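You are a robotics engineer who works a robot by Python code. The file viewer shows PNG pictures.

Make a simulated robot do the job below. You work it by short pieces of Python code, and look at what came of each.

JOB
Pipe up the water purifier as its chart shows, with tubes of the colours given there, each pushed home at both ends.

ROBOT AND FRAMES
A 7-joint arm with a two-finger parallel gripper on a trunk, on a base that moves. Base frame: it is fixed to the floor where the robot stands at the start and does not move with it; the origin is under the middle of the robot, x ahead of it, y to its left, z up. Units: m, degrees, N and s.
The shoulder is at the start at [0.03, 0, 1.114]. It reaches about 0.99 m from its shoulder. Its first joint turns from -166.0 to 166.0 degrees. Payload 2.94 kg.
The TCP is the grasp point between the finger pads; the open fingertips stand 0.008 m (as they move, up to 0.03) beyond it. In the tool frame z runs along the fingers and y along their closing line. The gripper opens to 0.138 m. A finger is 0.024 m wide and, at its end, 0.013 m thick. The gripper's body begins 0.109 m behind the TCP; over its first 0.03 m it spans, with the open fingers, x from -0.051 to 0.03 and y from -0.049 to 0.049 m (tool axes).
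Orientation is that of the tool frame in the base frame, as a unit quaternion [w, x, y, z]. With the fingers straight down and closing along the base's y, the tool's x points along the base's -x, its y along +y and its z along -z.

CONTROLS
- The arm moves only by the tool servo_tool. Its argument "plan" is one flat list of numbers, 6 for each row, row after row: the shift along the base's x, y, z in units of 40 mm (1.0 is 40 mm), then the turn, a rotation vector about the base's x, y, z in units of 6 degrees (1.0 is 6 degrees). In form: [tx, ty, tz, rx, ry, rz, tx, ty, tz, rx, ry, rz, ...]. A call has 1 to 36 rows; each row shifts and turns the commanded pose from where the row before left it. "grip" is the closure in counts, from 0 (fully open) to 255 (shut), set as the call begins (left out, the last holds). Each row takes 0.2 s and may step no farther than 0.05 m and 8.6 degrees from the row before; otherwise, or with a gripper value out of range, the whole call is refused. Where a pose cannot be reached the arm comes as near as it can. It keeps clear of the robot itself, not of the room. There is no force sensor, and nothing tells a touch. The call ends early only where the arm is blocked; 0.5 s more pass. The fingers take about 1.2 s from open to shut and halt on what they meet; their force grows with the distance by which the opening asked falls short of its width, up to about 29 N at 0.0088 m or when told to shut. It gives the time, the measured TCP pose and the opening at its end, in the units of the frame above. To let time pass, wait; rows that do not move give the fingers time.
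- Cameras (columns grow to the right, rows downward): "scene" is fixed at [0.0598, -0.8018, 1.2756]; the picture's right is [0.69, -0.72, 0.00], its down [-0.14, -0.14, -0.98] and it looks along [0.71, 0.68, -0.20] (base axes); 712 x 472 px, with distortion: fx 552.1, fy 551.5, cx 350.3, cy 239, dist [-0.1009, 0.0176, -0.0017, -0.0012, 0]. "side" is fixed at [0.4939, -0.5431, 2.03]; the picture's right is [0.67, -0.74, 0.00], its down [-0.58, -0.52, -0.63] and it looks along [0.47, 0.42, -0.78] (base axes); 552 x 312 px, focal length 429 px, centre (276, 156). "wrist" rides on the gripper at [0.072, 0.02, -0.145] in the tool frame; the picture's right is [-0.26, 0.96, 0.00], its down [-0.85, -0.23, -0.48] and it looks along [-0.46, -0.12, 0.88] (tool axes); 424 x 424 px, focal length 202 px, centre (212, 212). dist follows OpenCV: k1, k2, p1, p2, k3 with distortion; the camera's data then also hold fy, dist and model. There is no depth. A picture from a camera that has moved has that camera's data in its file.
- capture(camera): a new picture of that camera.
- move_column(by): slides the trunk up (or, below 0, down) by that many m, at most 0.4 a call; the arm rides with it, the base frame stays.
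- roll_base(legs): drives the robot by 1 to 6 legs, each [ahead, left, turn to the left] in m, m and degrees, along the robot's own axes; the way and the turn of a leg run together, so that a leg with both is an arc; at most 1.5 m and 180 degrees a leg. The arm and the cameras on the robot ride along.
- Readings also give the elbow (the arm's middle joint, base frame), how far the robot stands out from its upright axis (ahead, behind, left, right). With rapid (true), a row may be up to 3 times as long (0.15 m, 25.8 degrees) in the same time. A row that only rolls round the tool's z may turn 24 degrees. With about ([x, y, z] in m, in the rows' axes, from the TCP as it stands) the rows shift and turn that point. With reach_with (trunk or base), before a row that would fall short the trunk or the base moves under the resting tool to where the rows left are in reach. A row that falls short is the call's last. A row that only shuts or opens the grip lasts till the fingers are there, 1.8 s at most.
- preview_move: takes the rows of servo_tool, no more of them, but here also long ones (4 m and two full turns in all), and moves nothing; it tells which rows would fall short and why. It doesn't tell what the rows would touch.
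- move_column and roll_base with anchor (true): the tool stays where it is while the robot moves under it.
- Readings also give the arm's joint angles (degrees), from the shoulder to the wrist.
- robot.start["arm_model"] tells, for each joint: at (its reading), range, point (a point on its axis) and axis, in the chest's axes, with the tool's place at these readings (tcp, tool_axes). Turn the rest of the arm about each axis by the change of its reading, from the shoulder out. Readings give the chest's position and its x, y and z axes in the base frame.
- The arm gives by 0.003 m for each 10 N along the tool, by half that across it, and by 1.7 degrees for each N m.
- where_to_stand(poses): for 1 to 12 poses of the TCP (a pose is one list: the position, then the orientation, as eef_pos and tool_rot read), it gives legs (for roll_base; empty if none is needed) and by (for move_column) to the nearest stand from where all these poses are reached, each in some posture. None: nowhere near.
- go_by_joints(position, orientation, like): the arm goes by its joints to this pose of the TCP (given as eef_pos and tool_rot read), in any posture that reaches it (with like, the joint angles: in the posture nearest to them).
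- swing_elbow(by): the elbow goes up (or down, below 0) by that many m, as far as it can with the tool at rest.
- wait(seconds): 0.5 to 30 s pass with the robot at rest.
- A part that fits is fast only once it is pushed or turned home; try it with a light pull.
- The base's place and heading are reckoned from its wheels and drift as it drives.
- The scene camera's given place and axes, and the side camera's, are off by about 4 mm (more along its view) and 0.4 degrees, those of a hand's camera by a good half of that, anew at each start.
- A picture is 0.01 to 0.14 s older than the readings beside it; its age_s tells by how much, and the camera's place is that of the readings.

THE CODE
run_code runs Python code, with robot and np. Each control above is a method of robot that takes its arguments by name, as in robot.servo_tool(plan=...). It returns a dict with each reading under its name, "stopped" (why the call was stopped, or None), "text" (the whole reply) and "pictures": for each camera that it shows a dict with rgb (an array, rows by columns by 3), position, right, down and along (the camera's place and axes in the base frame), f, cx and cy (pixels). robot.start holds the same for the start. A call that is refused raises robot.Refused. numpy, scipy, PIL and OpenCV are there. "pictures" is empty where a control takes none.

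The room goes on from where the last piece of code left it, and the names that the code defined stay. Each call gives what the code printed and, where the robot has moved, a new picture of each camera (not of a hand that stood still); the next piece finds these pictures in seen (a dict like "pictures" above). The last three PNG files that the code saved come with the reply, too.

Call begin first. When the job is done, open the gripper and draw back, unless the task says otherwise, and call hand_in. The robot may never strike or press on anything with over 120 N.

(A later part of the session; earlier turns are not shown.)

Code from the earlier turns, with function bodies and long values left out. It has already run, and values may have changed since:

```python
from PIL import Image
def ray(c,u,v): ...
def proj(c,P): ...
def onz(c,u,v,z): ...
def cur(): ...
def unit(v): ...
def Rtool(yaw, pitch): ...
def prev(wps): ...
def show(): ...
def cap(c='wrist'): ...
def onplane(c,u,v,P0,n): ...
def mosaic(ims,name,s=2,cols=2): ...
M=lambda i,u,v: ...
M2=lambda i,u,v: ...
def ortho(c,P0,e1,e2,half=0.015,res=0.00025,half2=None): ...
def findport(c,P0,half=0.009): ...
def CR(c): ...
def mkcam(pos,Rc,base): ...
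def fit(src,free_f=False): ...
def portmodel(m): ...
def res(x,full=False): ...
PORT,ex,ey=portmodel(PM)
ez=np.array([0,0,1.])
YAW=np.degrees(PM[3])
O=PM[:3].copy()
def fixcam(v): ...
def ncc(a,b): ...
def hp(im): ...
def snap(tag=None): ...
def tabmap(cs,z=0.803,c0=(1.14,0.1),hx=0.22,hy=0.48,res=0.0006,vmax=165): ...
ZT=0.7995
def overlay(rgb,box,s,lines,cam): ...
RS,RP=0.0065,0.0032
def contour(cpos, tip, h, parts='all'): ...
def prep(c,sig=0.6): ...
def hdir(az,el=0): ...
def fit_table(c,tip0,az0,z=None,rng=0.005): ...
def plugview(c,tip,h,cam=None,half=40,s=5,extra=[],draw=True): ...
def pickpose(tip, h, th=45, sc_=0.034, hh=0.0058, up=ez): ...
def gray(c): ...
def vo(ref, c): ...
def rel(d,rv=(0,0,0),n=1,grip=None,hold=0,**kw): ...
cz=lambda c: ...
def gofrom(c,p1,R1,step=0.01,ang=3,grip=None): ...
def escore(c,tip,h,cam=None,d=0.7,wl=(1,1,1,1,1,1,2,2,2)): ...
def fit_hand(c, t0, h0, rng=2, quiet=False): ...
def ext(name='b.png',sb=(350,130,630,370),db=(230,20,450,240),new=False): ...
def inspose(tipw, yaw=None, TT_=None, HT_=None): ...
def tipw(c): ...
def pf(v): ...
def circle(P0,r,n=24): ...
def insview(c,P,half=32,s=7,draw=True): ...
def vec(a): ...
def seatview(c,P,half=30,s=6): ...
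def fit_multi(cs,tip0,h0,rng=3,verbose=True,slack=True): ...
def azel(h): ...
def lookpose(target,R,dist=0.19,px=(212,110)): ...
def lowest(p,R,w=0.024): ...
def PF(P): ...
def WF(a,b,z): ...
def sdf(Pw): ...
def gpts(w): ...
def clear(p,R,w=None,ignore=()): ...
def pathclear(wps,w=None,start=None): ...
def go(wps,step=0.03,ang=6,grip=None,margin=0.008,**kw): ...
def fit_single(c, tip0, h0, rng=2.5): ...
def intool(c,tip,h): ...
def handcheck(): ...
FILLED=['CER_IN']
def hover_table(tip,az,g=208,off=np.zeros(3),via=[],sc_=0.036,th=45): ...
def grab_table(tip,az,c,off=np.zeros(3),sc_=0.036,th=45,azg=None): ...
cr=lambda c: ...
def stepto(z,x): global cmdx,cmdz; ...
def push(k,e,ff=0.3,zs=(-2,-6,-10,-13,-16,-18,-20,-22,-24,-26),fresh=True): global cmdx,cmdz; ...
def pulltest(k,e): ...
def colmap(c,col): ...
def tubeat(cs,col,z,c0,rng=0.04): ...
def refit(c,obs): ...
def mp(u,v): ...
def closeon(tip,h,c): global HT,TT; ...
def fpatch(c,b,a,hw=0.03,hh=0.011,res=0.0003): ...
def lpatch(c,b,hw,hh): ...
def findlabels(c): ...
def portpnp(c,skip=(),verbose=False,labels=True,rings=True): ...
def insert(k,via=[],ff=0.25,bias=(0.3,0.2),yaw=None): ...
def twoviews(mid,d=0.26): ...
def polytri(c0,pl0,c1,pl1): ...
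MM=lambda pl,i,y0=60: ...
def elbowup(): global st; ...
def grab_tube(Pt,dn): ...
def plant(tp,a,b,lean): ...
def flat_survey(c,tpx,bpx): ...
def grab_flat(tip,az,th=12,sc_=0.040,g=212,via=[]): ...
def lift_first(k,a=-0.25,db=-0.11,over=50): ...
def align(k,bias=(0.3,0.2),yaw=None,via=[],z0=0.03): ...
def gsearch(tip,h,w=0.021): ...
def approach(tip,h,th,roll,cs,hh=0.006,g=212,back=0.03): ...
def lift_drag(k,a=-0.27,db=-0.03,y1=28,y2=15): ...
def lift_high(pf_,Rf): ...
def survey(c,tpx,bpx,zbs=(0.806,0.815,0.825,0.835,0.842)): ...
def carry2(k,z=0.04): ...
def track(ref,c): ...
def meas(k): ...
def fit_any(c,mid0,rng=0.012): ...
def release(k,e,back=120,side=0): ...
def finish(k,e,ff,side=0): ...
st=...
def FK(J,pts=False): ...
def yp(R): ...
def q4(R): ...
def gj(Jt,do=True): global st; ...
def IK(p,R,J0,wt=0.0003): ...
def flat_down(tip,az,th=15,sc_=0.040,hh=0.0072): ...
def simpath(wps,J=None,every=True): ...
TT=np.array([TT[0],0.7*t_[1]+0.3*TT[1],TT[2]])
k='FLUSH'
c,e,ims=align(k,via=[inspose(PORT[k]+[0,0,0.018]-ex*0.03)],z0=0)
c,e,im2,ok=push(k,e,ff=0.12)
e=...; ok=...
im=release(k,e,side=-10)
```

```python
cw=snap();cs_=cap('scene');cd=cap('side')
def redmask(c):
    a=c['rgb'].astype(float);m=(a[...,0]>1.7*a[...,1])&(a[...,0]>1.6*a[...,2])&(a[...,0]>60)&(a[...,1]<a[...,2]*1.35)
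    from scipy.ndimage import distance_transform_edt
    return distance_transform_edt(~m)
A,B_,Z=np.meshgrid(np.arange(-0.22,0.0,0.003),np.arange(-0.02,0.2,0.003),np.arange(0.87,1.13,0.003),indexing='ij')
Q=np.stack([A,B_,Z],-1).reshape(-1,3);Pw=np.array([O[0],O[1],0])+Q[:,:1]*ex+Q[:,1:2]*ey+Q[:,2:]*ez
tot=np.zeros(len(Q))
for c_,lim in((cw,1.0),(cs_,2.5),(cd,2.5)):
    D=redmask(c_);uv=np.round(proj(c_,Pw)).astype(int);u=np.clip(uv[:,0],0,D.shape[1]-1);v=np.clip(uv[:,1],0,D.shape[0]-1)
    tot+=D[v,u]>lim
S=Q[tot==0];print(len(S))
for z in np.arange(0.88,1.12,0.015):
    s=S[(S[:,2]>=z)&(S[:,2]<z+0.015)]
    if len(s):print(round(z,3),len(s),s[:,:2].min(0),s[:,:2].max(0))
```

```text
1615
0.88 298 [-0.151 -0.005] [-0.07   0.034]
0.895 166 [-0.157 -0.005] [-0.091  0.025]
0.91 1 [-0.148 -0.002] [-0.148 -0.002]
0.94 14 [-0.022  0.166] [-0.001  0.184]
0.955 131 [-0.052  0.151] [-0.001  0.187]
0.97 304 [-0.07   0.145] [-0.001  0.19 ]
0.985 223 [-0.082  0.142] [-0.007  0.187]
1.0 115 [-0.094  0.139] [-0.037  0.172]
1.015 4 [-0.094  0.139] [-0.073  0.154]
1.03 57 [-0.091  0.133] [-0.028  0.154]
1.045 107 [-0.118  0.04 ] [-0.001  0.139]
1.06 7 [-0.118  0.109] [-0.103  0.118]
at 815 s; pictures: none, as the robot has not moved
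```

```python
wpts=np.array([(204,90),(225,105),(262,120),(300,132),(316,143),(321,155),(316,170),(303,186),(290,197),(270,200),(255,200)],float)
spts=np.array([(388,450),(383,410),(360,378),(320,350),(285,318),(273,290),(273,272),(290,252),(325,231),(360,226),(395,234),(435,256)],float)/3+[350,130]
from scipy.interpolate import interp1d
sp=interp1d(np.arange(len(spts)),spts,axis=0)(np.linspace(0,len(spts)-1,400))
from scipy.spatial import cKDTree
T_=cKDTree(sp)
for u,v in wpts:
    o_,d=ray(cw,u,v);ts=np.linspace(0.1,0.45,700);P_=o_+ts[:,None]*d
    dd,_=T_.query(proj(cs_,P_));i=np.argmin(dd)
    loc=[j for j in range(1,699) if dd[j]<=dd[j-1] and dd[j]<=dd[j+1] and dd[j]<2.5]
    print((u,v),[(PF(P_[j])[0].round(3).tolist(),proj(cd,P_[j])[0].round(0).tolist()) for j in loc][:3])
Image.fromarray(cw['rgb'][60:240,170:390]).resize((880,720),Image.LANCZOS).save('a.png')
```

```text
(np.float64(204.0), np.float64(90.0)) [([-0.305, 0.009, 1.079], [305.0, 155.0]), ([-0.195, 0.006, 0.969], [324.0, 157.0]), ([-0.194, 0.006, 0.968], [324.0, 157.0])]
(np.float64(225.0), np.float64(105.0)) [([-0.291, 0.017, 1.077], [305.0, 152.0]), ([-0.149, 0.027, 0.956], [326.0, 147.0]), ([-0.148, 0.027, 0.955], [327.0, 147.0])]
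(np.float64(262.0), np.float64(120.0)) [([-0.257, 0.04, 1.067], [306.0, 143.0]), ([-0.09, 0.081, 0.951], [323.0, 130.0]), ([-0.088, 0.081, 0.95], [323.0, 130.0])]
(np.float64(300.0), np.float64(132.0)) [([-0.192, 0.086, 1.046], [306.0, 128.0]), ([-0.049, 0.145, 0.966], [315.0, 112.0]), ([-0.046, 0.146, 0.964], [315.0, 112.0])]
(np.float64(316.0), np.float64(143.0)) [([-0.131, 0.124, 1.032], [307.0, 115.0]), ([-0.13, 0.125, 1.032], [307.0, 114.0]), ([-0.129, 0.126, 1.031], [307.0, 114.0])]
(np.float64(321.0), np.float64(155.0)) [([-0.085, 0.147, 1.03], [310.0, 104.0])]
(np.float64(316.0), np.float64(170.0)) [([-0.065, 0.142, 1.044], [315.0, 98.0])]
(np.float64(303.0), np.float64(186.0)) [([-0.05, 0.121, 1.06], [323.0, 95.0])]
(np.float64(290.0), np.float64(197.0)) [([-0.01, 0.108, 1.063], [333.0, 90.0]), ([-0.006, 0.109, 1.062], [334.0, 89.0])]
(np.float64(270.0), np.float64(200.0)) [([-0.055, 0.065, 1.071], [337.0, 101.0]), ([-0.05, 0.066, 1.07], [337.0, 100.0]), ([-0.047, 0.066, 1.069], [338.0, 100.0])]
(np.float64(255.0), np.float64(200.0)) [([-0.108, 0.037, 1.079], [335.0, 112.0]), ([-0.104, 0.038, 1.078], [336.0, 112.0]), ([-0.1, 0.038, 1.077], [336.0, 111.0])]
at 815 s; pictures: a.png
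```

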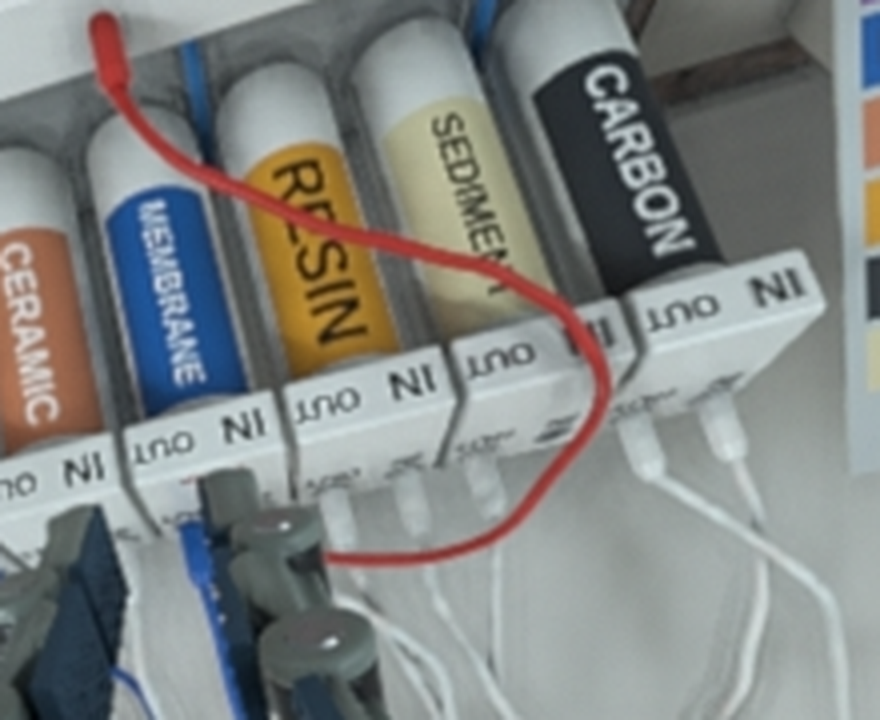

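```python
print(cur()[0])
for Jt in([40,4,42,128,0,10,0],[-8,10,-6,125,0,28,0],[-30,15,-5,118,0,45,40]):
    gj(Jt,do=False);print(yp(FK(Jt)[1]))
pp,Rp=pickpose(np.array([0.967,0.18,ZT+RS]),hdir(100),45,0.035)
simpath([(np.array([1.02,0.1,1.0]),Rtool(-50,100)),(pp+[0,0,0.09],Rp),(pp,Rp)],J=[-30,15,-5,118,0,45,40])
```

```text
[ 1.2036 -0.1016  1.1069]
max x 1.202 min z 1.058 clear (0.15180013609575174, 'heads', 4) end [ 1.1787 -0.1002  1.0581]
(np.float64(1.6), (np.float64(4.853411964510071), np.float64(-50.89973632362657)))
max x 1.202 min z 0.981 clear (0.14875132451266115, 'table', 73) end [ 1.1155 -0.1058  0.9809]
(np.float64(1.7), (np.float64(-1.6811592486095641), np.float64(-72.91529573357771)))
max x 1.202 min z 0.969 clear (0.13891465549868043, 'table', 17) end [1.0464 0.0543 0.969 ]
(np.float64(-15.2), (np.float64(-7.57842605190513), np.float64(-87.57079555385067)))
[-31.4  14.8  -6.6 112.9  13.7  55.8  66.6] 0.0 maxstep 3.4
[ -9.9  25.5   0.5 133.   69.8  48.6  29.2] 0.0001 maxstep 6.2
[ -7.9  41.2   2.7 130.7  81.   43.9  11.8] 0.0 maxstep 3.6
at 815 s; pictures: none, as the robot has not moved
```

```python
for Jt in([40,4,42,128,0,10,0],[-8,10,-6,125,0,28,0],[-30,15,-5,118,0,45,40]):gj(Jt)
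go([(np.array([1.02,0.1,0.98]),Rtool(-50,100)),(pp+[0,0,0.09],Rp)],grip=210,step=0.025,ang=5);show()
c=snap();Image.fromarray(c['rgb']).resize((848,848),Image.LANCZOS).save('a.png')
```

```text
max x 1.202 min z 1.058 clear (0.15180013609575174, 'heads', 4) end [ 1.1787 -0.1002  1.0581]
t 817.7 pos [1.1797, -0.1012, 1.0586] q [0.336, -0.003, 0.941, 0.026] w 0.0217 J [42.5, 3.8, 44.6, 128.3, -0.7, 9.7, 1.0] elbow [0.7224, -0.1337, 1.4735]
max x 1.178 min z 0.98 clear (0.14801133732205873, 'table', 73) end [ 1.1156 -0.106   0.9801]
t 819.9 pos [1.1159, -0.1059, 0.9798] q [0.148, -0.016, 0.989, -0.005] w 0.0217 J [-4.7, 9.9, -2.5, 125.3, -0.9, 27.7, 0.9] elbow [0.7608, -0.113, 1.4642]
max x 1.115 min z 0.969 clear (0.1385373206944337, 'table', 17) end [1.0466 0.0542 0.9688]
t 821.4 pos [1.0461, 0.0542, 0.9689] q [0.023, 0.133, 0.991, -0.001] w 0.0217 J [-28.1, 14.8, -2.4, 118.1, -1.4, 44.9, 41.7] elbow [0.7793, -0.0588, 1.4511]
t 825.5 pos [0.9751, 0.1331, 0.9202] q [-0.292, 0.594, 0.706, 0.251] w 0.0245 J [-7.8, 25.3, 2.8, 133.5, 69.8, 47.8, 28.8] elbow [0.853, -0.0923, 1.4273]
at 826 s; pictures: scene, wrist, side, a.png
```

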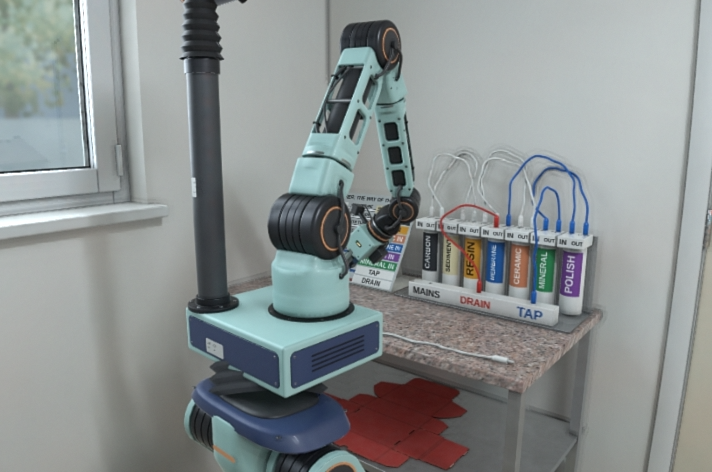

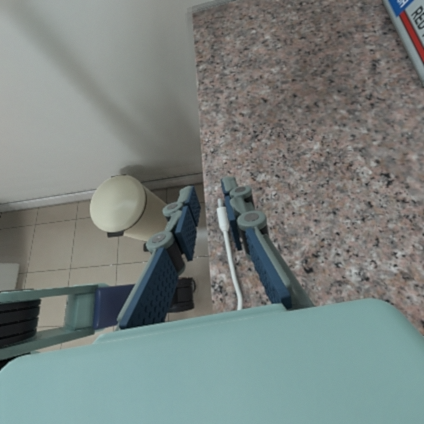

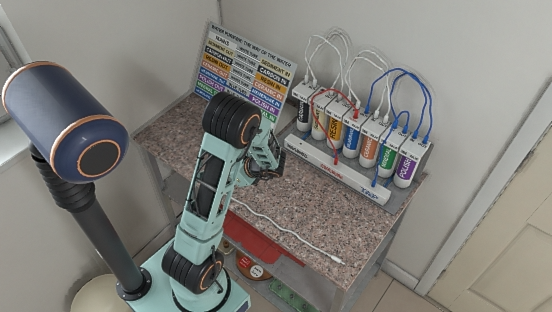

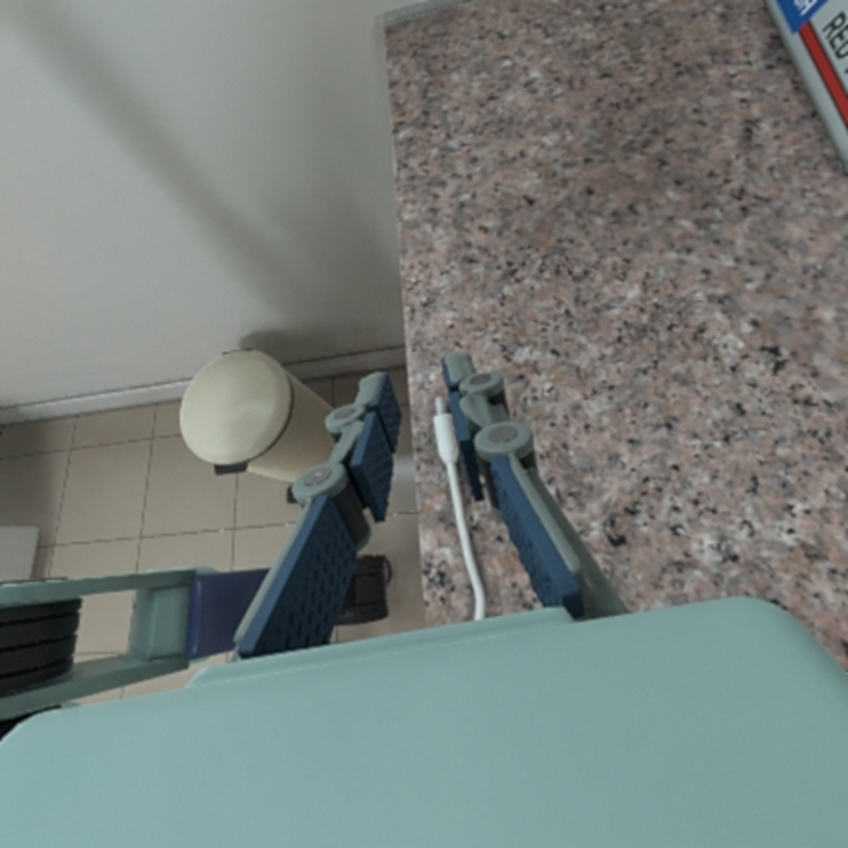

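```python
t0=onz(c,219.5,198.5,ZT+RS);b0=onz(c,225.5,233,ZT+RS);print(t0,azel(t0-b0),np.linalg.norm(t0-b0))
tip,az,q=fit_table(c,t0,azel(t0-b0)[0],rng=0.00375);print(tip,az,q)
pp,Rp=pickpose(tip,hdir(az),45,0.035)
go([(pp+[0,0,0.022],Rp)],step=0.02,margin=0.003)
c=snap();tip,az,q=fit_table(c,tip,az);print(tip,az,q);show()
mosaic([plugview(c,tip,hdir(az),half=36)],'a.png',1,1)
```

```text
[0.9682 0.1808 0.806 ] (np.float64(97.71985842616984), np.float64(0.0)) 0.04975281381334147
[0.9672 0.1807 0.806 ] 98.67761823164092 9.285121792137641
[0.9667 0.1795 0.806 ] 98.59456108903548 8.819165236971111
t 826.7 pos [0.9737, 0.133, 0.8502] q [-0.294, 0.601, 0.701, 0.246] w 0.0245 J [-6.3, 37.2, 4.7, 132.3, 78.7, 43.2, 16.2] elbow [0.9147, -0.0897, 1.382]
at 827 s; pictures: scene, wrist, side, a.png
```

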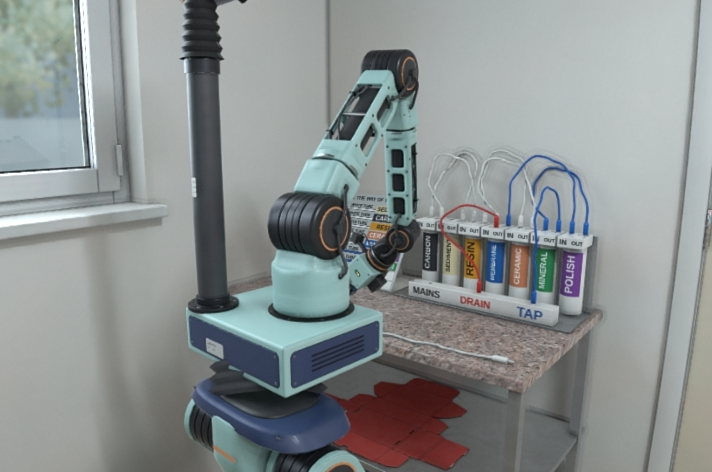

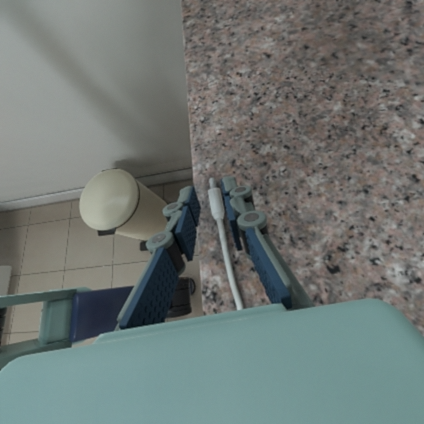

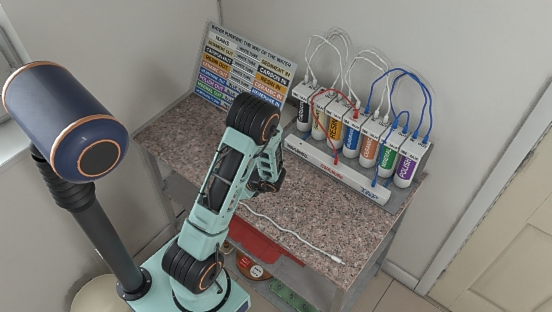

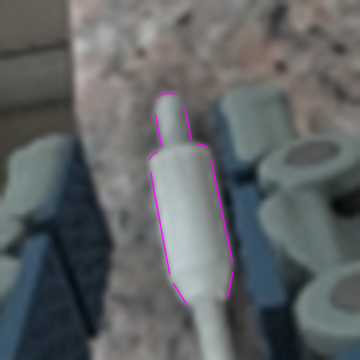

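```python
ims=grab_table(tip,az,c,sc_=0.035,th=45);mosaic(ims,'a.png',1,3);show()
def tp(P,R):return (np.array(P)-R@TT,R)
wps=[tp(WF(-0.41,0.285,0.85),Rtool(-82,125)),tp(WF(-0.37,0.24,0.87),Rtool(-80,90)),tp(WF(-0.33,0.18,0.88),Rtool(-70,55)),inspose(WF(-0.28,0.16,0.885),YAW-45),inspose(WF(-0.22,0.15,0.89),YAW-15),inspose(PORT['MAINS']+[0,0,0.04]-ex*0.05)]
simpath(wps+[inspose(PORT['MAINS']+[0,0,-0.02])]);print(pathclear(wps,None),prev(wps))
```

```text
(0.23047662787452292, 'bar', 82)
near [ 0.014  -0.0002  0.0552] corner 0.00584251386245449
down (array([0.0165, 0.0006, 0.0499]), array([ 0.7103, -0.0024,  0.7039])) corner 0.0005518428258183272
width 0.0135
hand fit [-0.1882 -0.5291  0.2268] 8.024107869231011
[ 0.0164 -0.0004  0.0498] [ 0.7102 -0.0092  0.7039]
corner closed 0.000334510222027129
hand fit [-0.1894  0.0725  0.6091] 5.953122077951186
width 0.0135
t 830.5 pos [0.9703, 0.1345, 0.8598] q [-0.287, 0.602, 0.702, 0.25] w 0.0135 J [-6.1, 35.0, 5.4, 134.2, 79.8, 42.4, 15.7] elbow [0.9019, -0.0906, 1.39]
[-15.5  29.    0.9 127.8  66.   37.9  39.1] 0.0001 maxstep 8.2
[-53.2  27.2 -24.7 112.   16.   44.1  98.9] 0.0001 maxstep 8.6
[-72.7  42.6 -37.3  99.8  -9.9  57.5 116.6] 0.0 maxstep 4.3
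[-82.7  42.3 -44.6 113.7 -30.5  35.2 113.9] 0.0 maxstep 3.7
[-85.4  45.1 -61.2 125.9 -48.8  -3.8 105.1] 0.0001 maxstep 7.9
[-77.6  50.1 -65.6 124.3 -51.6 -24.8  93.7] 0.0001 maxstep 7.4
[-68.9  61.9 -60.  114.5 -45.7 -28.5  94.5] 0.0 maxstep 3.2
(0.03329835196823827, 'table', 0) every row is in reach
at 830 s; pictures: scene, wrist, side, a.png
```

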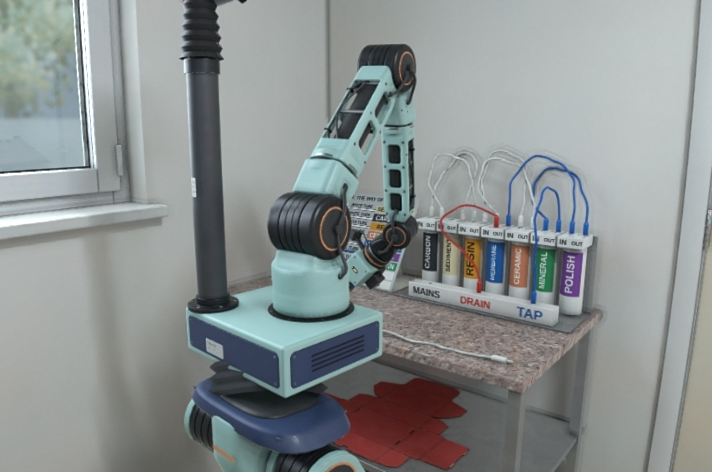

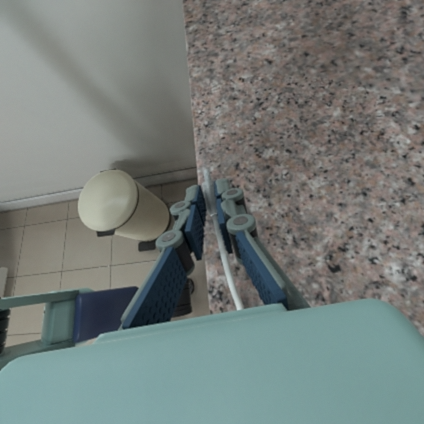

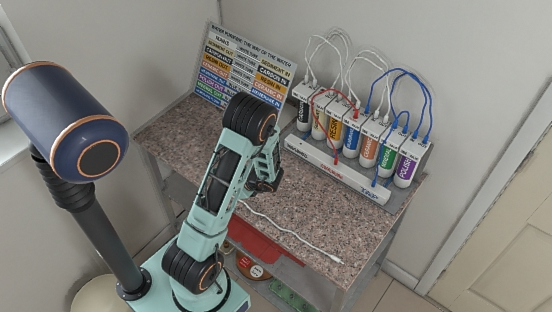

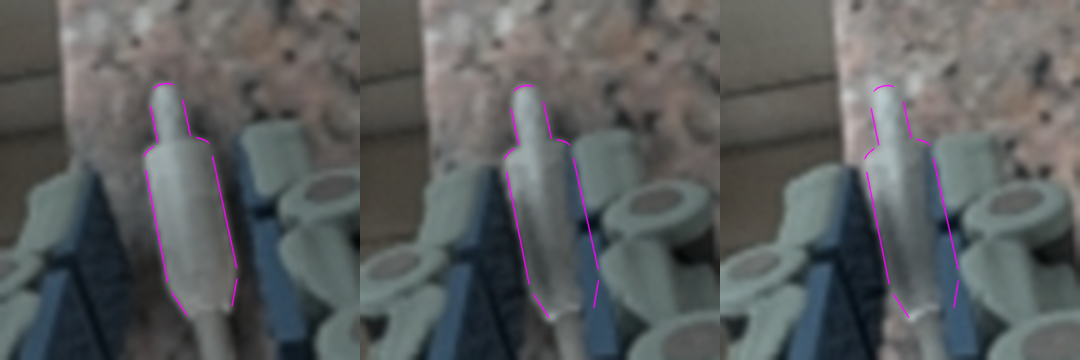

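```python
go(wps[:3],step=0.015,ang=4);show();elbowup();show()
```

```text
t 835.4 pos [1.0795, 0.095, 0.9294] q [0.247, 0.547, 0.782, -0.172] w 0.0135 J [-71.2, 41.5, -34.8, 100.2, -12.2, 57.6, 118.5] elbow [0.7706, 0.121, 1.3641]
t 836.3 pos [1.0796, 0.0951, 0.9294] q [0.246, 0.547, 0.782, -0.171] w 0.0135 J [-57.8, 37.4, -16.2, 100.3, -25.5, 60.7, 129.2] elbow [0.8081, 0.0854, 1.3822]
at 836 s; pictures: scene, wrist, side
```

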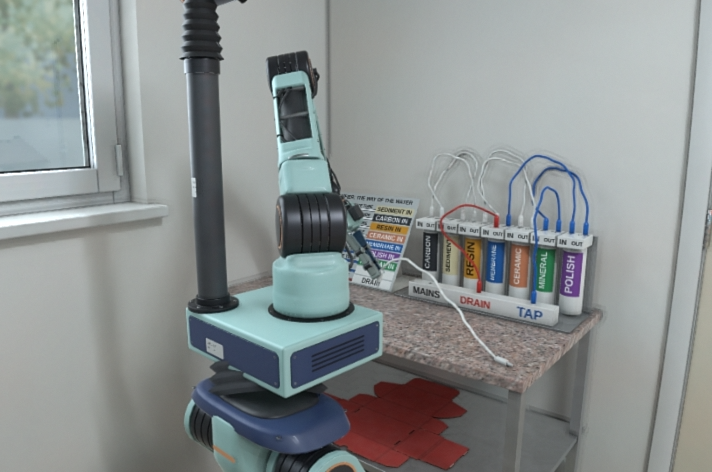

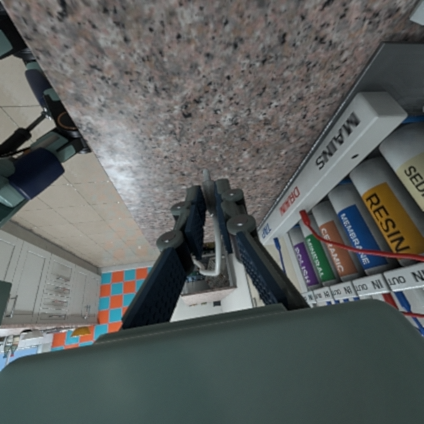

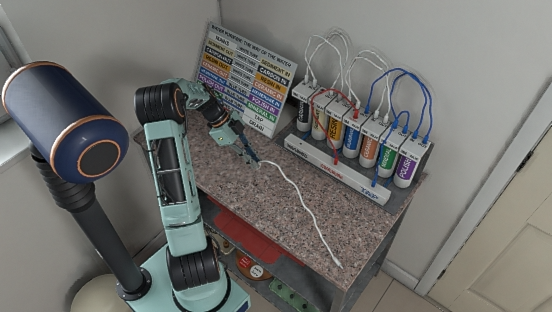

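```python
simpath(wps[3:]+[inspose(PORT['MAINS']+[0,0,-0.02])]);print(prev(wps[3:]+[inspose(PORT['MAINS']+[0,0,-0.02])]))
print()
w2=[tp(WF(-0.28,0.16,0.885),Rtool(-35,68)),tp(WF(-0.24,0.15,0.89),Rtool(12,68)),inspose(WF(-0.21,0.15,0.89),YAW+14),inspose(PORT['MAINS']+[0,0,0.04]-ex*0.05,YAW+5)]
simpath(w2+[inspose(PORT['MAINS']+[0,0,-0.02],YAW+5)]);print(pathclear(w2,None))
```

```text
[-65.5  35.1 -22.3 113.7 -51.   43.9 129.7] 0.0001 maxstep 4.4
[ -61.9   29.9  -31.   125.9 -102.    18.2  147.5] 0.0005 maxstep 15.2
[ -35.7   27.6  -12.4  124.3 -143.    17.2  163.7] 0.0003 maxstep 15.0
[ -28.3   40.    -6.8  114.6 -149.5   20.   168.2] 0.0 maxstep 3.1
every row is in reach

[-39.3  26.3  -8.  110.9 -28.1  37.5  88.8] 0.0001 maxstep 6.7
[ -9.   23.9  14.2 114.7 -24.6  22.   29.9] 0.0001 maxstep 7.2
[-39.6  24.9 -23.3 132.2 -18.3 -22.   24.6] 0.0002 maxstep 12.3
[-48.4  29.9 -30.1 125.3  -5.8 -15.8  25.2] 0.0001 maxstep 6.5
[-40.4  42.3 -24.3 115.5  -7.9 -19.2  28.4] 0.0 maxstep 3.2
(0.06708898877496804, 'bar', 17)
at 836 s; pictures: scene, wrist, side
```

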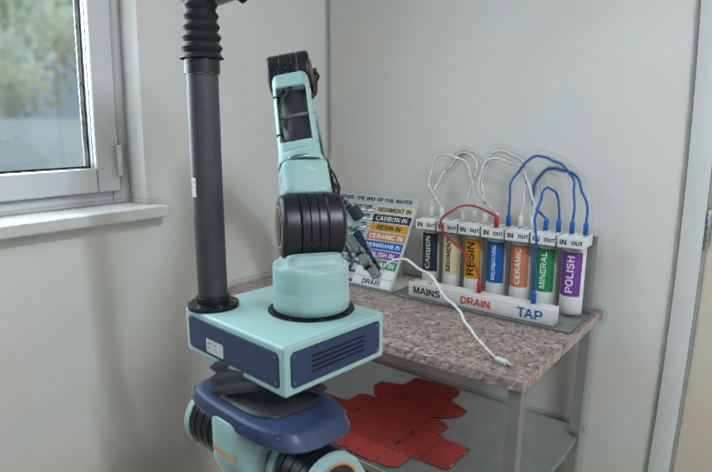

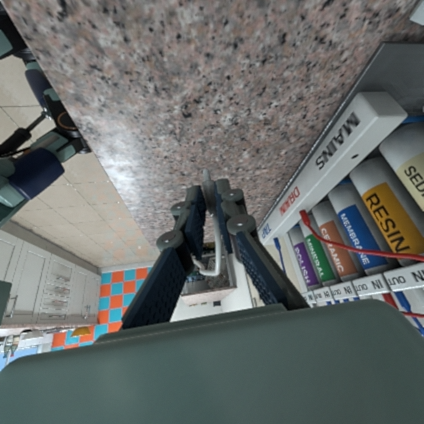

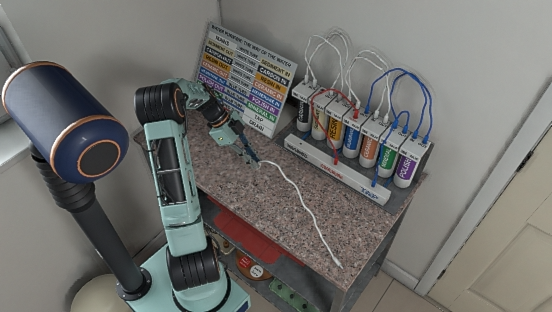

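```python
w2[-1]=inspose(PORT['MAINS']+[0,0,0.04]-ex*0.05)
go(w2,step=0.015,ang=4);show();mosaic([handcheck()],'a.png',1,1);ext(new=True,sb=(350,130,630,400),db=(230,20,450,280))
```

```text
t 843.2 pos [1.2194, 0.0599, 0.9384] q [0.385, -0.026, 0.923, 0.016] w 0.0135 J [-59.4, 33.7, -40.4, 124.1, -7.0, -13.1, 36.2] elbow [0.8024, 0.0608, 1.4008]
hand fit [0.0131 0.1609 0.0393] 5.1762952974065986
width 0.0135
at 843 s; pictures: scene, wrist, side, a.png, b.png
```

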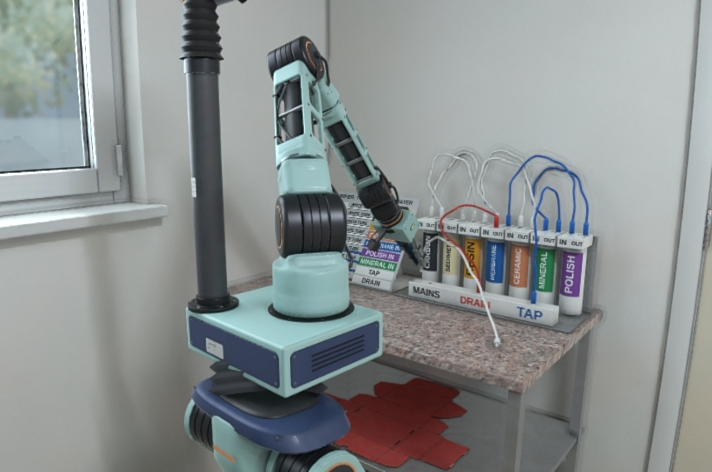

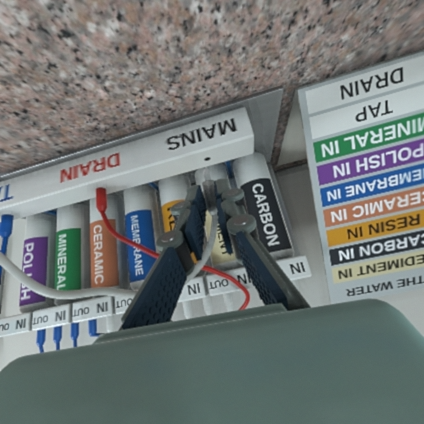

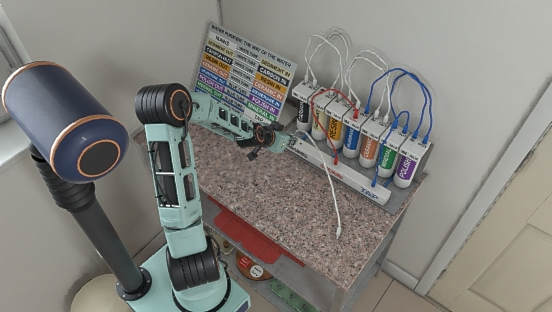

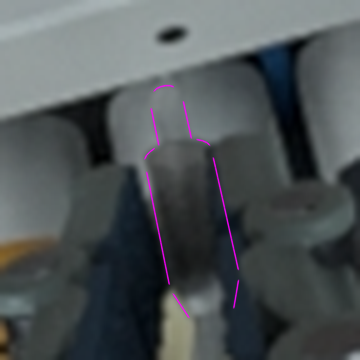

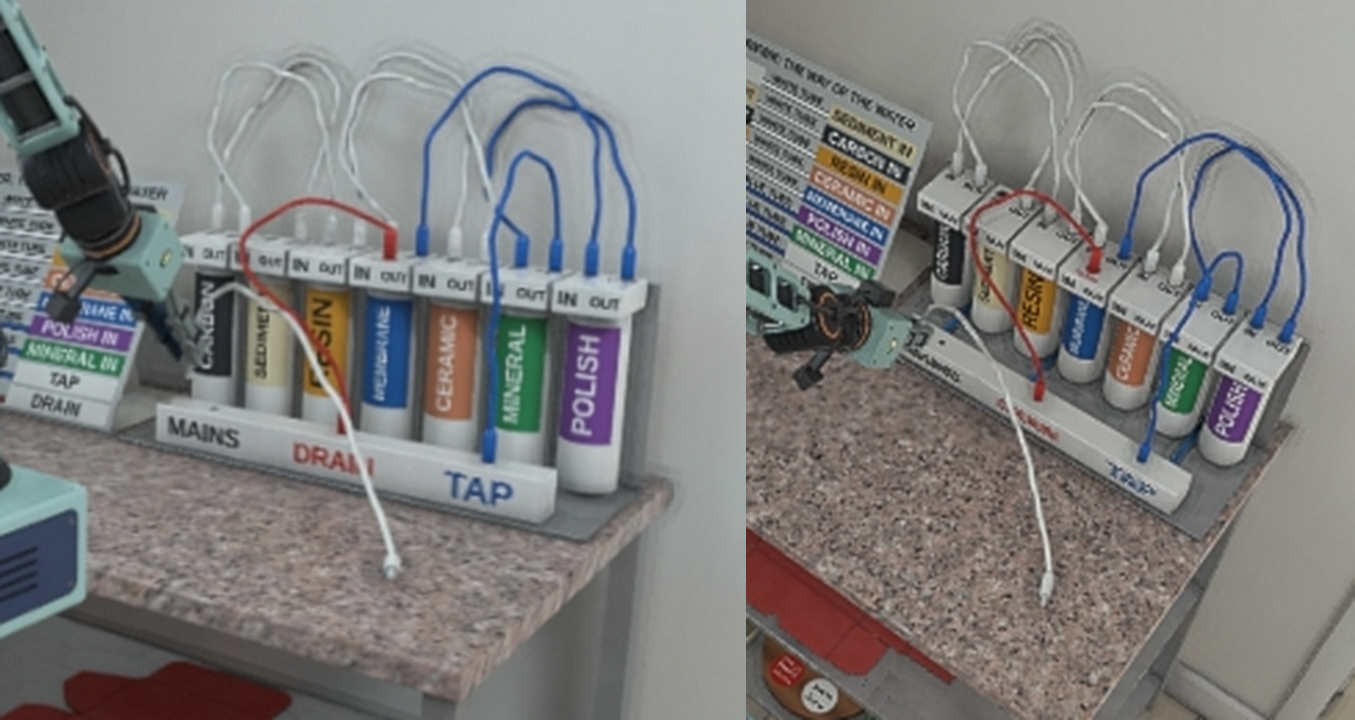

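```python
k='MAINS';c,e,ims=align(k,z0=0.03);mosaic(ims,'a.png',1,3);show()
```

```text
pnp 1 0 [0.1027 0.3793 0.1386] res 0.007875411372580743
hover [ 0.8636 -0.7055 11.659 ] [ 0.0022  0.0007 -1.    ]
near [-0.7226  0.2058  4.115 ]
near [-0.594   0.2264  3.8514]
near [0.7993 0.1685 3.632 ]
t 846.6 pos [1.2685, 0.0624, 0.9] q [0.385, -0.026, 0.922, 0.017] w 0.0135 J [-49.7, 41.7, -33.1, 115.0, -8.6, -14.0, 37.5] elbow [0.8503, 0.0696, 1.3653]
at 847 s; pictures: scene, wrist, side, a.png
```

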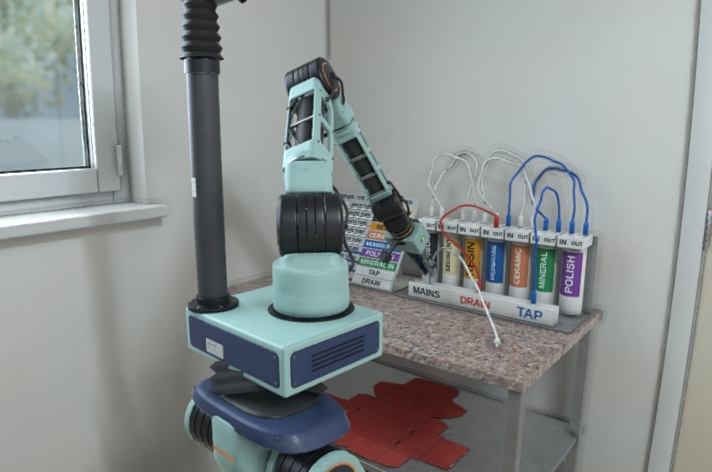

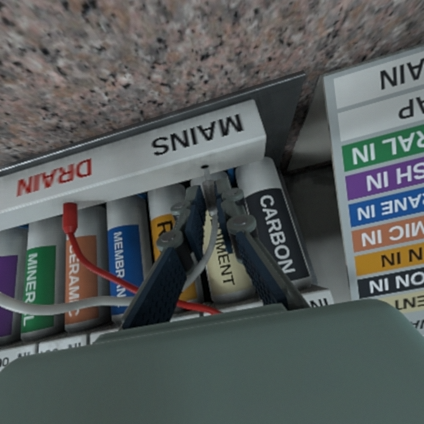

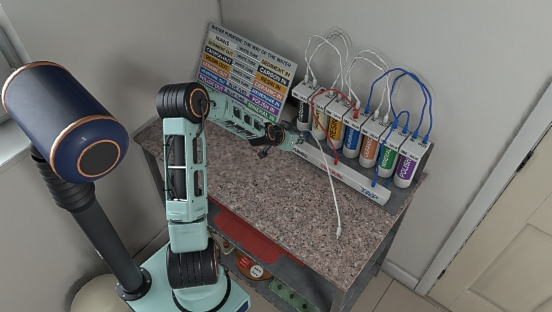

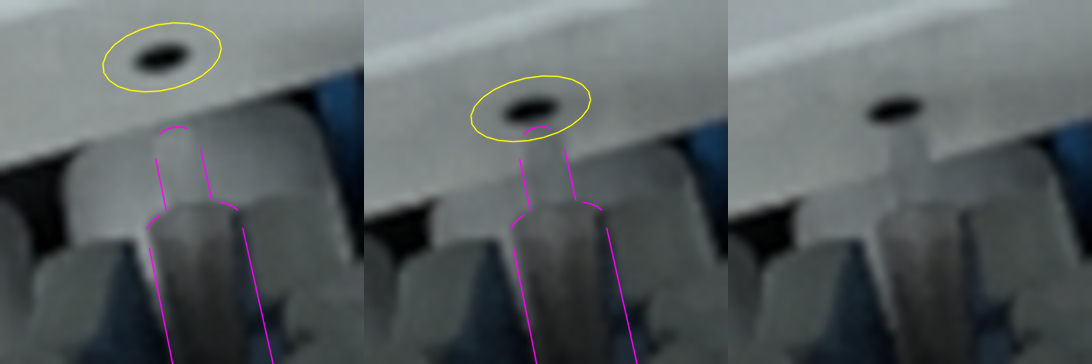

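```python
TT[1]+=0.0006
rel(vec([-0.3,-0.7,0]),n=1);c,e=meas(k);print(e)
c,e,im2,ok=push(k,e,ff=0.25)
if ok:
    c,e,ok=pulltest(k,e);im2.append(insview(c,PORT[k],20,6,draw=False))
print(ok);mosaic(im2[:2]+im2[-4:],'a.png',1,6)
```

```text
[0.2499 0.2522 3.4541]
cmd -2 0.0 [ 0.4  0.4 -0.8] [0.006 0.001] | cmd -6 0.0 [ 1.   0.4 -3.8] [0.012 0.003] | cmd -10 -0.9 [ 0.6  0.4 -7.4] [0.013 0.002] | cmd -13 -0.8 [ 0.6  0.4 -8.4] [0.016 0.004] | cmd -16 -1.3 [ 0.6  0.4 -9.5] [0.019 0.004] | cmd -18 -1.5 [  0.5   0.4 -11.9] [0.021 0.004] | cmd -20 -1.4 [  0.5   0.5 -14. ] [0.02  0.003] | cmd -22 -1.4 [  0.5   0.5 -14. ] [0.024 0.004] | 
pull: cmd -10.0 [ -0.3   0.4 -14.1]
True
at 853 s; pictures: scene, wrist, side, a.png
```

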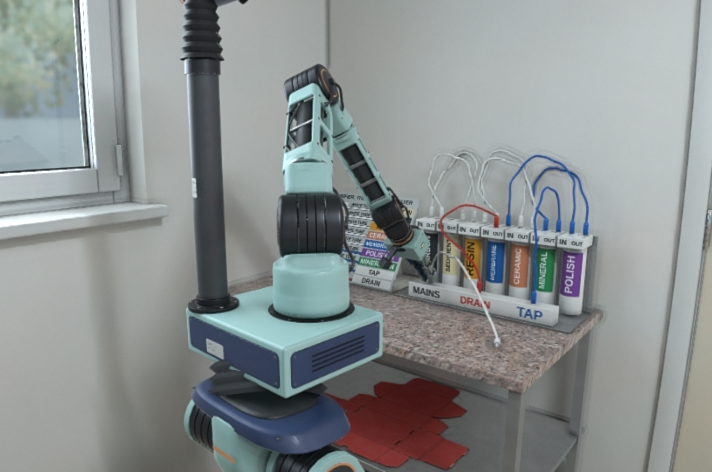

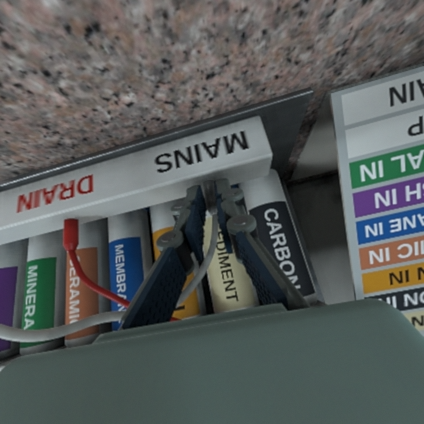

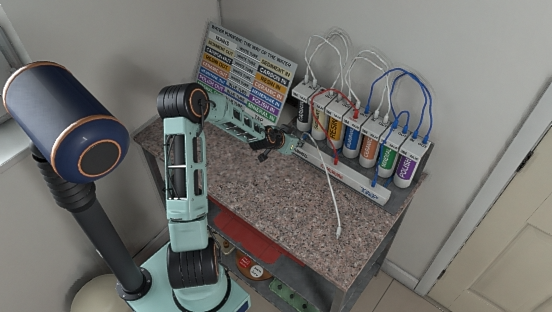

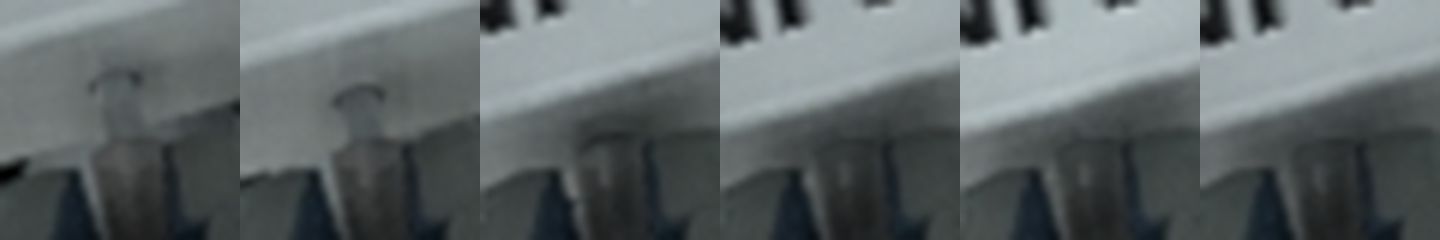

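```python
im=release(k,e,back=90);show()
p,R=cur()
go([(p+[0,0.01,0.08],Rtool(YAW+12,50)),(np.array([1.13,0.03,1.06]),Rtool(20,75))],step=0.02,ang=4);show();elbowup();show()
sd=cap('side');t0=onz(sd,338,239,ZT+0.005);b0=onz(sd,339.5,227,ZT+0.01);print(t0,PF(t0),azel(t0-b0))
mosaic([im],'a.png',1,1)
```

```text
no features
t 857.2 pos [1.1495, 0.055, 0.9205] q [0.382, -0.022, 0.924, 0.015] w 0.0212 J [-71.1, 32.4, -46.5, 136.1, 0.5, -19.4, 34.0] elbow [0.7639, 0.0743, 1.4032]
t 860.1 pos [1.1294, 0.0287, 1.0607] q [0.129, -0.173, 0.976, 0.024] w 0.0212 J [-10.1, 9.0, 8.1, 110.4, -0.7, 45.6, -2.1] elbow [0.7569, -0.0966, 1.4649]
t 860.6 pos [1.1293, 0.0285, 1.0607] q [0.129, -0.173, 0.976, 0.024] w 0.0212 J [-10.1, 8.9, 8.1, 110.6, -0.7, 45.4, -2.0] elbow [0.7575, -0.0958, 1.4665]
[ 1.1087 -0.2532  0.8045] [[-0.3268 -0.1558  0.8045]] (np.float64(-149.0398394300661), np.float64(-0.2864800912409076))
at 861 s; pictures: scene, wrist, side, a.png
```

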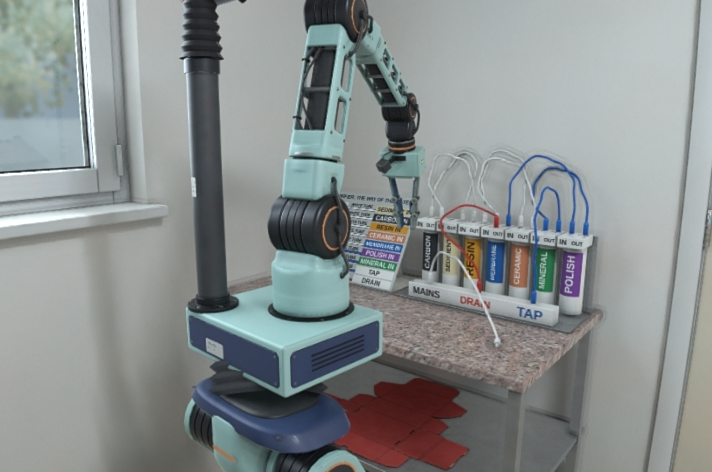

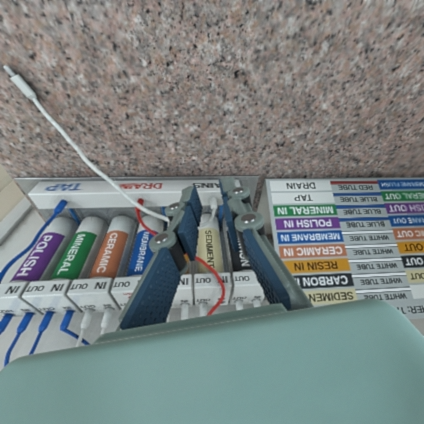

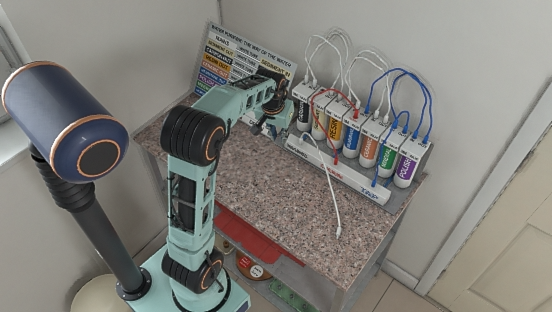

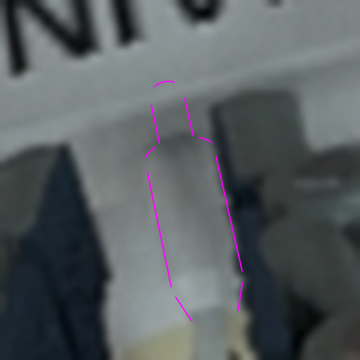

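```python
c0=snap();t0=onz(c0,5,66,ZT+0.005);b0=onz(c0,36,100,ZT+0.007);print(t0,azel(t0-b0),np.linalg.norm(t0-b0))
mid=(t0+b0)/2
w1=lookpose(mid,Rtool(-25,70),0.24,(212,100));print(clear(*w1),PF(w1[0]))
go([(np.array([1.10,-0.15,1.02]),Rtool(-10,75)),w1],step=0.025,ang=5,grip=210);c1=snap()
w2_=lookpose(mid,Rtool(40,110),0.24,(212,110));print(clear(*w2_),PF(w2_[0]))
go([(w1[0]+[-0.01,0,0.06],Rtool(0,88)),(w2_[0]+[0,0,0.03],w2_[1])],step=0.025,ang=5);c2=snap();show()
Image.fromarray(np.hstack([c1['rgb'],c2['rgb']])).resize((1696,848),Image.LANCZOS).save('a.png')
```

```text
[ 1.0943 -0.255   0.8045] (np.float64(-151.43895047208864), np.float64(-0.11459163542067495)) 0.047857293446750035
(0.08949050471850972, 'table', 13) [[-0.299  -0.1823  0.9213]]
(0.04278033196777686, 'table', 0) [[-0.2337 -0.1066  0.8746]]
t 867.9 pos [1.1993, -0.1973, 0.9038] q [-0.164, -0.337, 0.925, -0.06] w 0.0241 J [4.6, 48.8, 5.0, 75.4, -17.8, 72.4, -33.4] elbow [0.9637, -0.14, 1.3283]
at 868 s; pictures: scene, wrist, side, a.png
```

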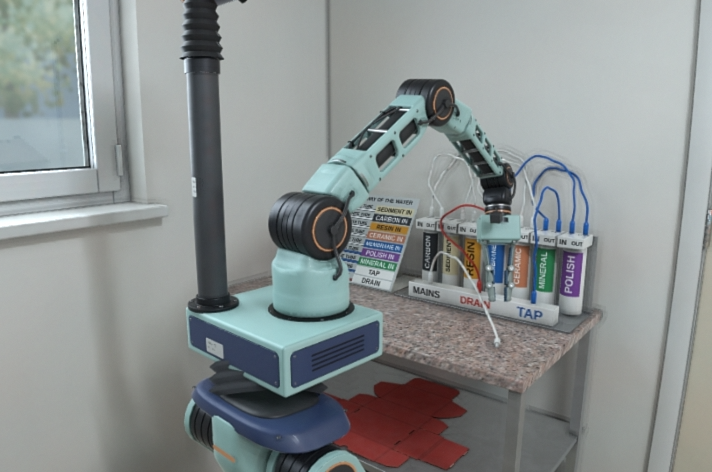

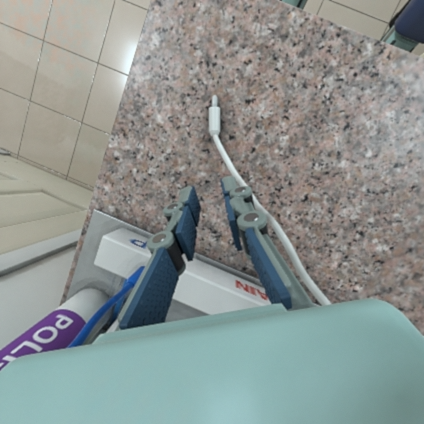

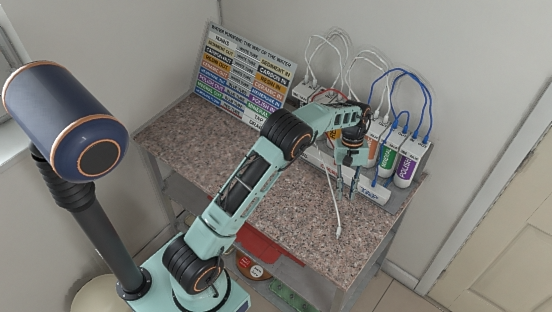

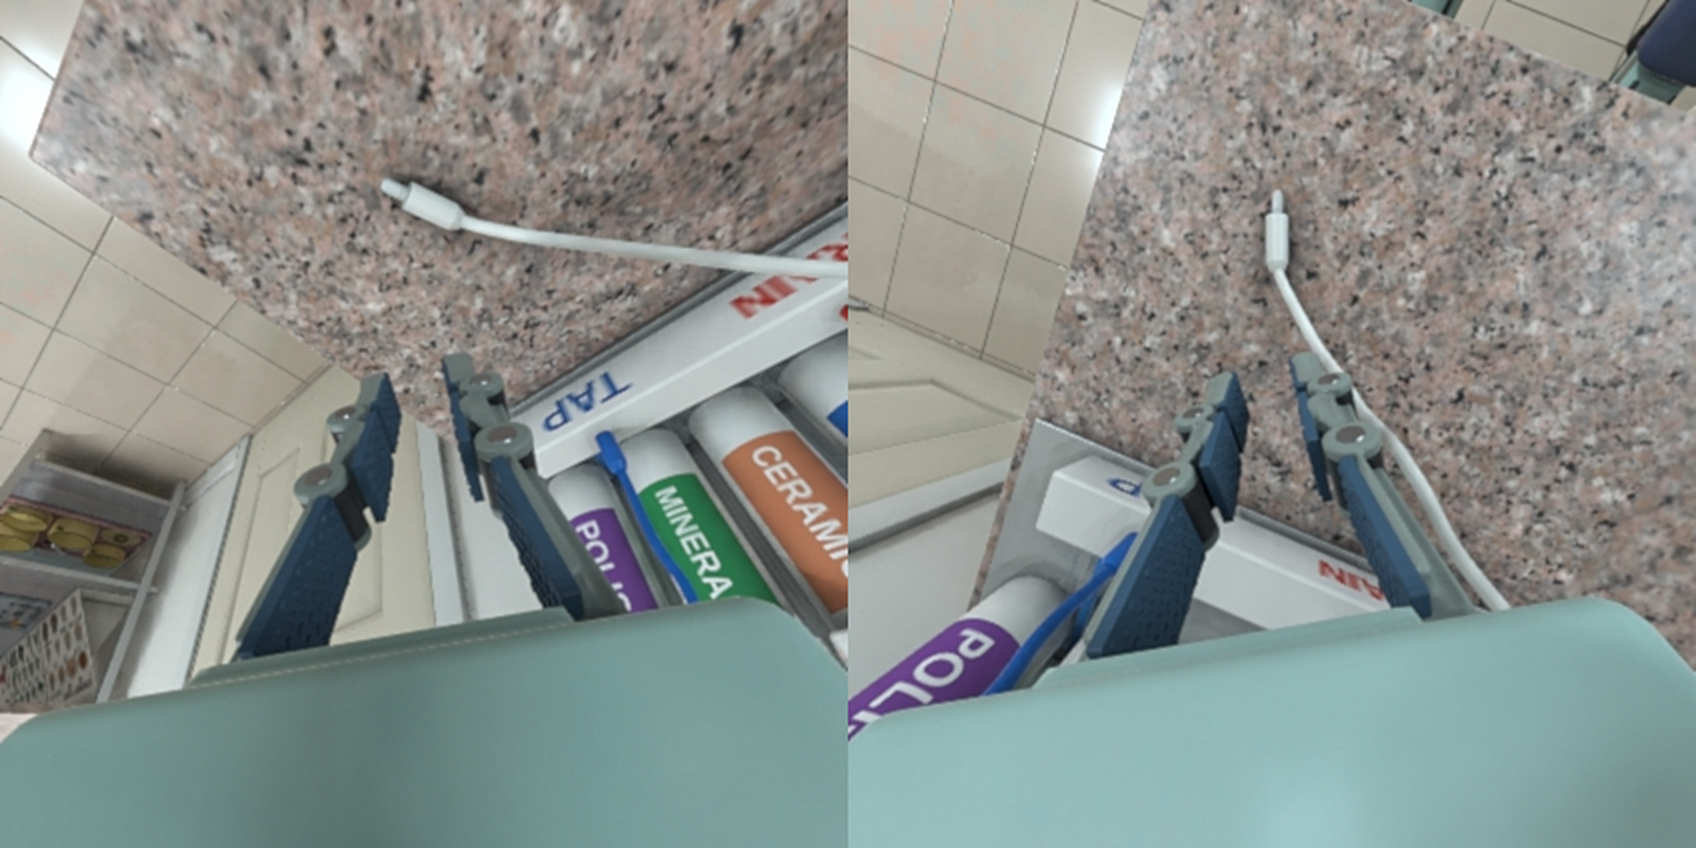

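```python
t0=onz(c2,214.5,95,ZT+RS);b0=onz(c2,215,136,ZT+RS);print(t0,azel(t0-b0),np.linalg.norm(t0-b0))
t3,h3=fit_multi([c1,c2],t0,unit(t0-b0),rng=2);print(t3,azel(h3))
mosaic([plugview(q_,t3,h3,half=32) for q_ in(c1,c2)],'a.png',1,2)
# tube course
p1=np.array([(232,111),(270,119),(320,126),(370,131),(422,136)],float)
p2=interp1d(np.arange(7),np.array([(215,136),(227,160),(243,186),(275,226),(297,262),(312,287),(329,304)],float),axis=0)(np.linspace(0,6,300));T_=cKDTree(p2)
TUB=[]
for u,v in p1:
    o_,d=ray(c1,u,v);P_=o_+np.linspace(0.1,0.35,600)[:,None]*d;dd,_=T_.query(proj(c2,P_));i=np.argmin(dd);TUB.append(P_[i]);print(PF(P_[i]).round(3),dd[i].round(1),np.linalg.norm((P_[i]-t3)[:2]).round(3))
az=azel(h3)[0]
for th in(15,30,38,45):
    pp,Rp=pickpose(t3,hdir(az),th,0.036);print(th,clear(pp,Rp,ignore=['table']),PF(pp-Rp[:,2]*0.2).round(3),IK(pp,Rp,st['joint angles']),[(Rp.T@(x-pp)).round(3).tolist() for x in TUB[1:]])
```

```text
[ 1.0926 -0.2544  0.806 ] (np.float64(-153.2726292473073), np.float64(0.0)) 0.04639526583764651
multi [ 1.0933 -0.2549  0.8065] [-0.898  -0.4396 -0.0165] az -153.9 el -0.9 [np.float64(10.07), np.float64(10.43)]
[ 1.0933 -0.2549  0.8065] (np.float64(-153.91723284994958), np.float64(-0.9426066622575743))
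[[-0.3   -0.138  0.81 ]] 0.9 0.046
[[-0.278 -0.112  0.836]] 0.1 0.078
[[-0.256 -0.082  0.863]] 0.2 0.114
[[-0.242 -0.058  0.888]] 0.3 0.14
[[-0.227 -0.036  0.906]] 0.2 0.167
15 (0.10411213873828122, 'bar', 26) [[-0.265 -0.124  1.026]] (array([ 11.2,  44.9,   2.3,  95.9, -13.1,  52.2, -26.7]), np.float64(0.0003)) [[-0.042, 0.016, -0.015], [-0.066, 0.035, -0.049], [-0.08, 0.053, -0.079], [-0.097, 0.067, -0.102]]
30 (0.061843721767799426, 'heads', 115) [[-0.213 -0.102  1.006]] (array([  5.4,  55.3,   0.2,  79.6, -16.2,  71.9, -23. ]), np.float64(0.0001)) [[-0.029, 0.016, -0.021], [-0.043, 0.035, -0.06], [-0.05, 0.053, -0.093], [-0.06, 0.067, -0.119]]
38 (0.022763515580567953, 'heads', 115) [[-0.187 -0.092  0.989]] (array([  3.1,  62. ,  -0.8,  69.7, -17.5,  82.7, -22.5]), np.float64(0.0001)) [[-0.022, 0.016, -0.023], [-0.03, 0.035, -0.064], [-0.032, 0.053, -0.097], [-0.039, 0.067, -0.125]]
45 (-0.008644748885774482, 'heads', 115) [[-0.167 -0.083  0.972]] (array([  1.5,  68.6,  -1.6,  59.8, -18.6,  92.3, -22.9]), np.float64(0.0003)) [[-0.015, 0.016, -0.024], [-0.019, 0.035, -0.065], [-0.017, 0.053, -0.099], [-0.02, 0.067, -0.127]]
at 868 s; pictures: a.png
```

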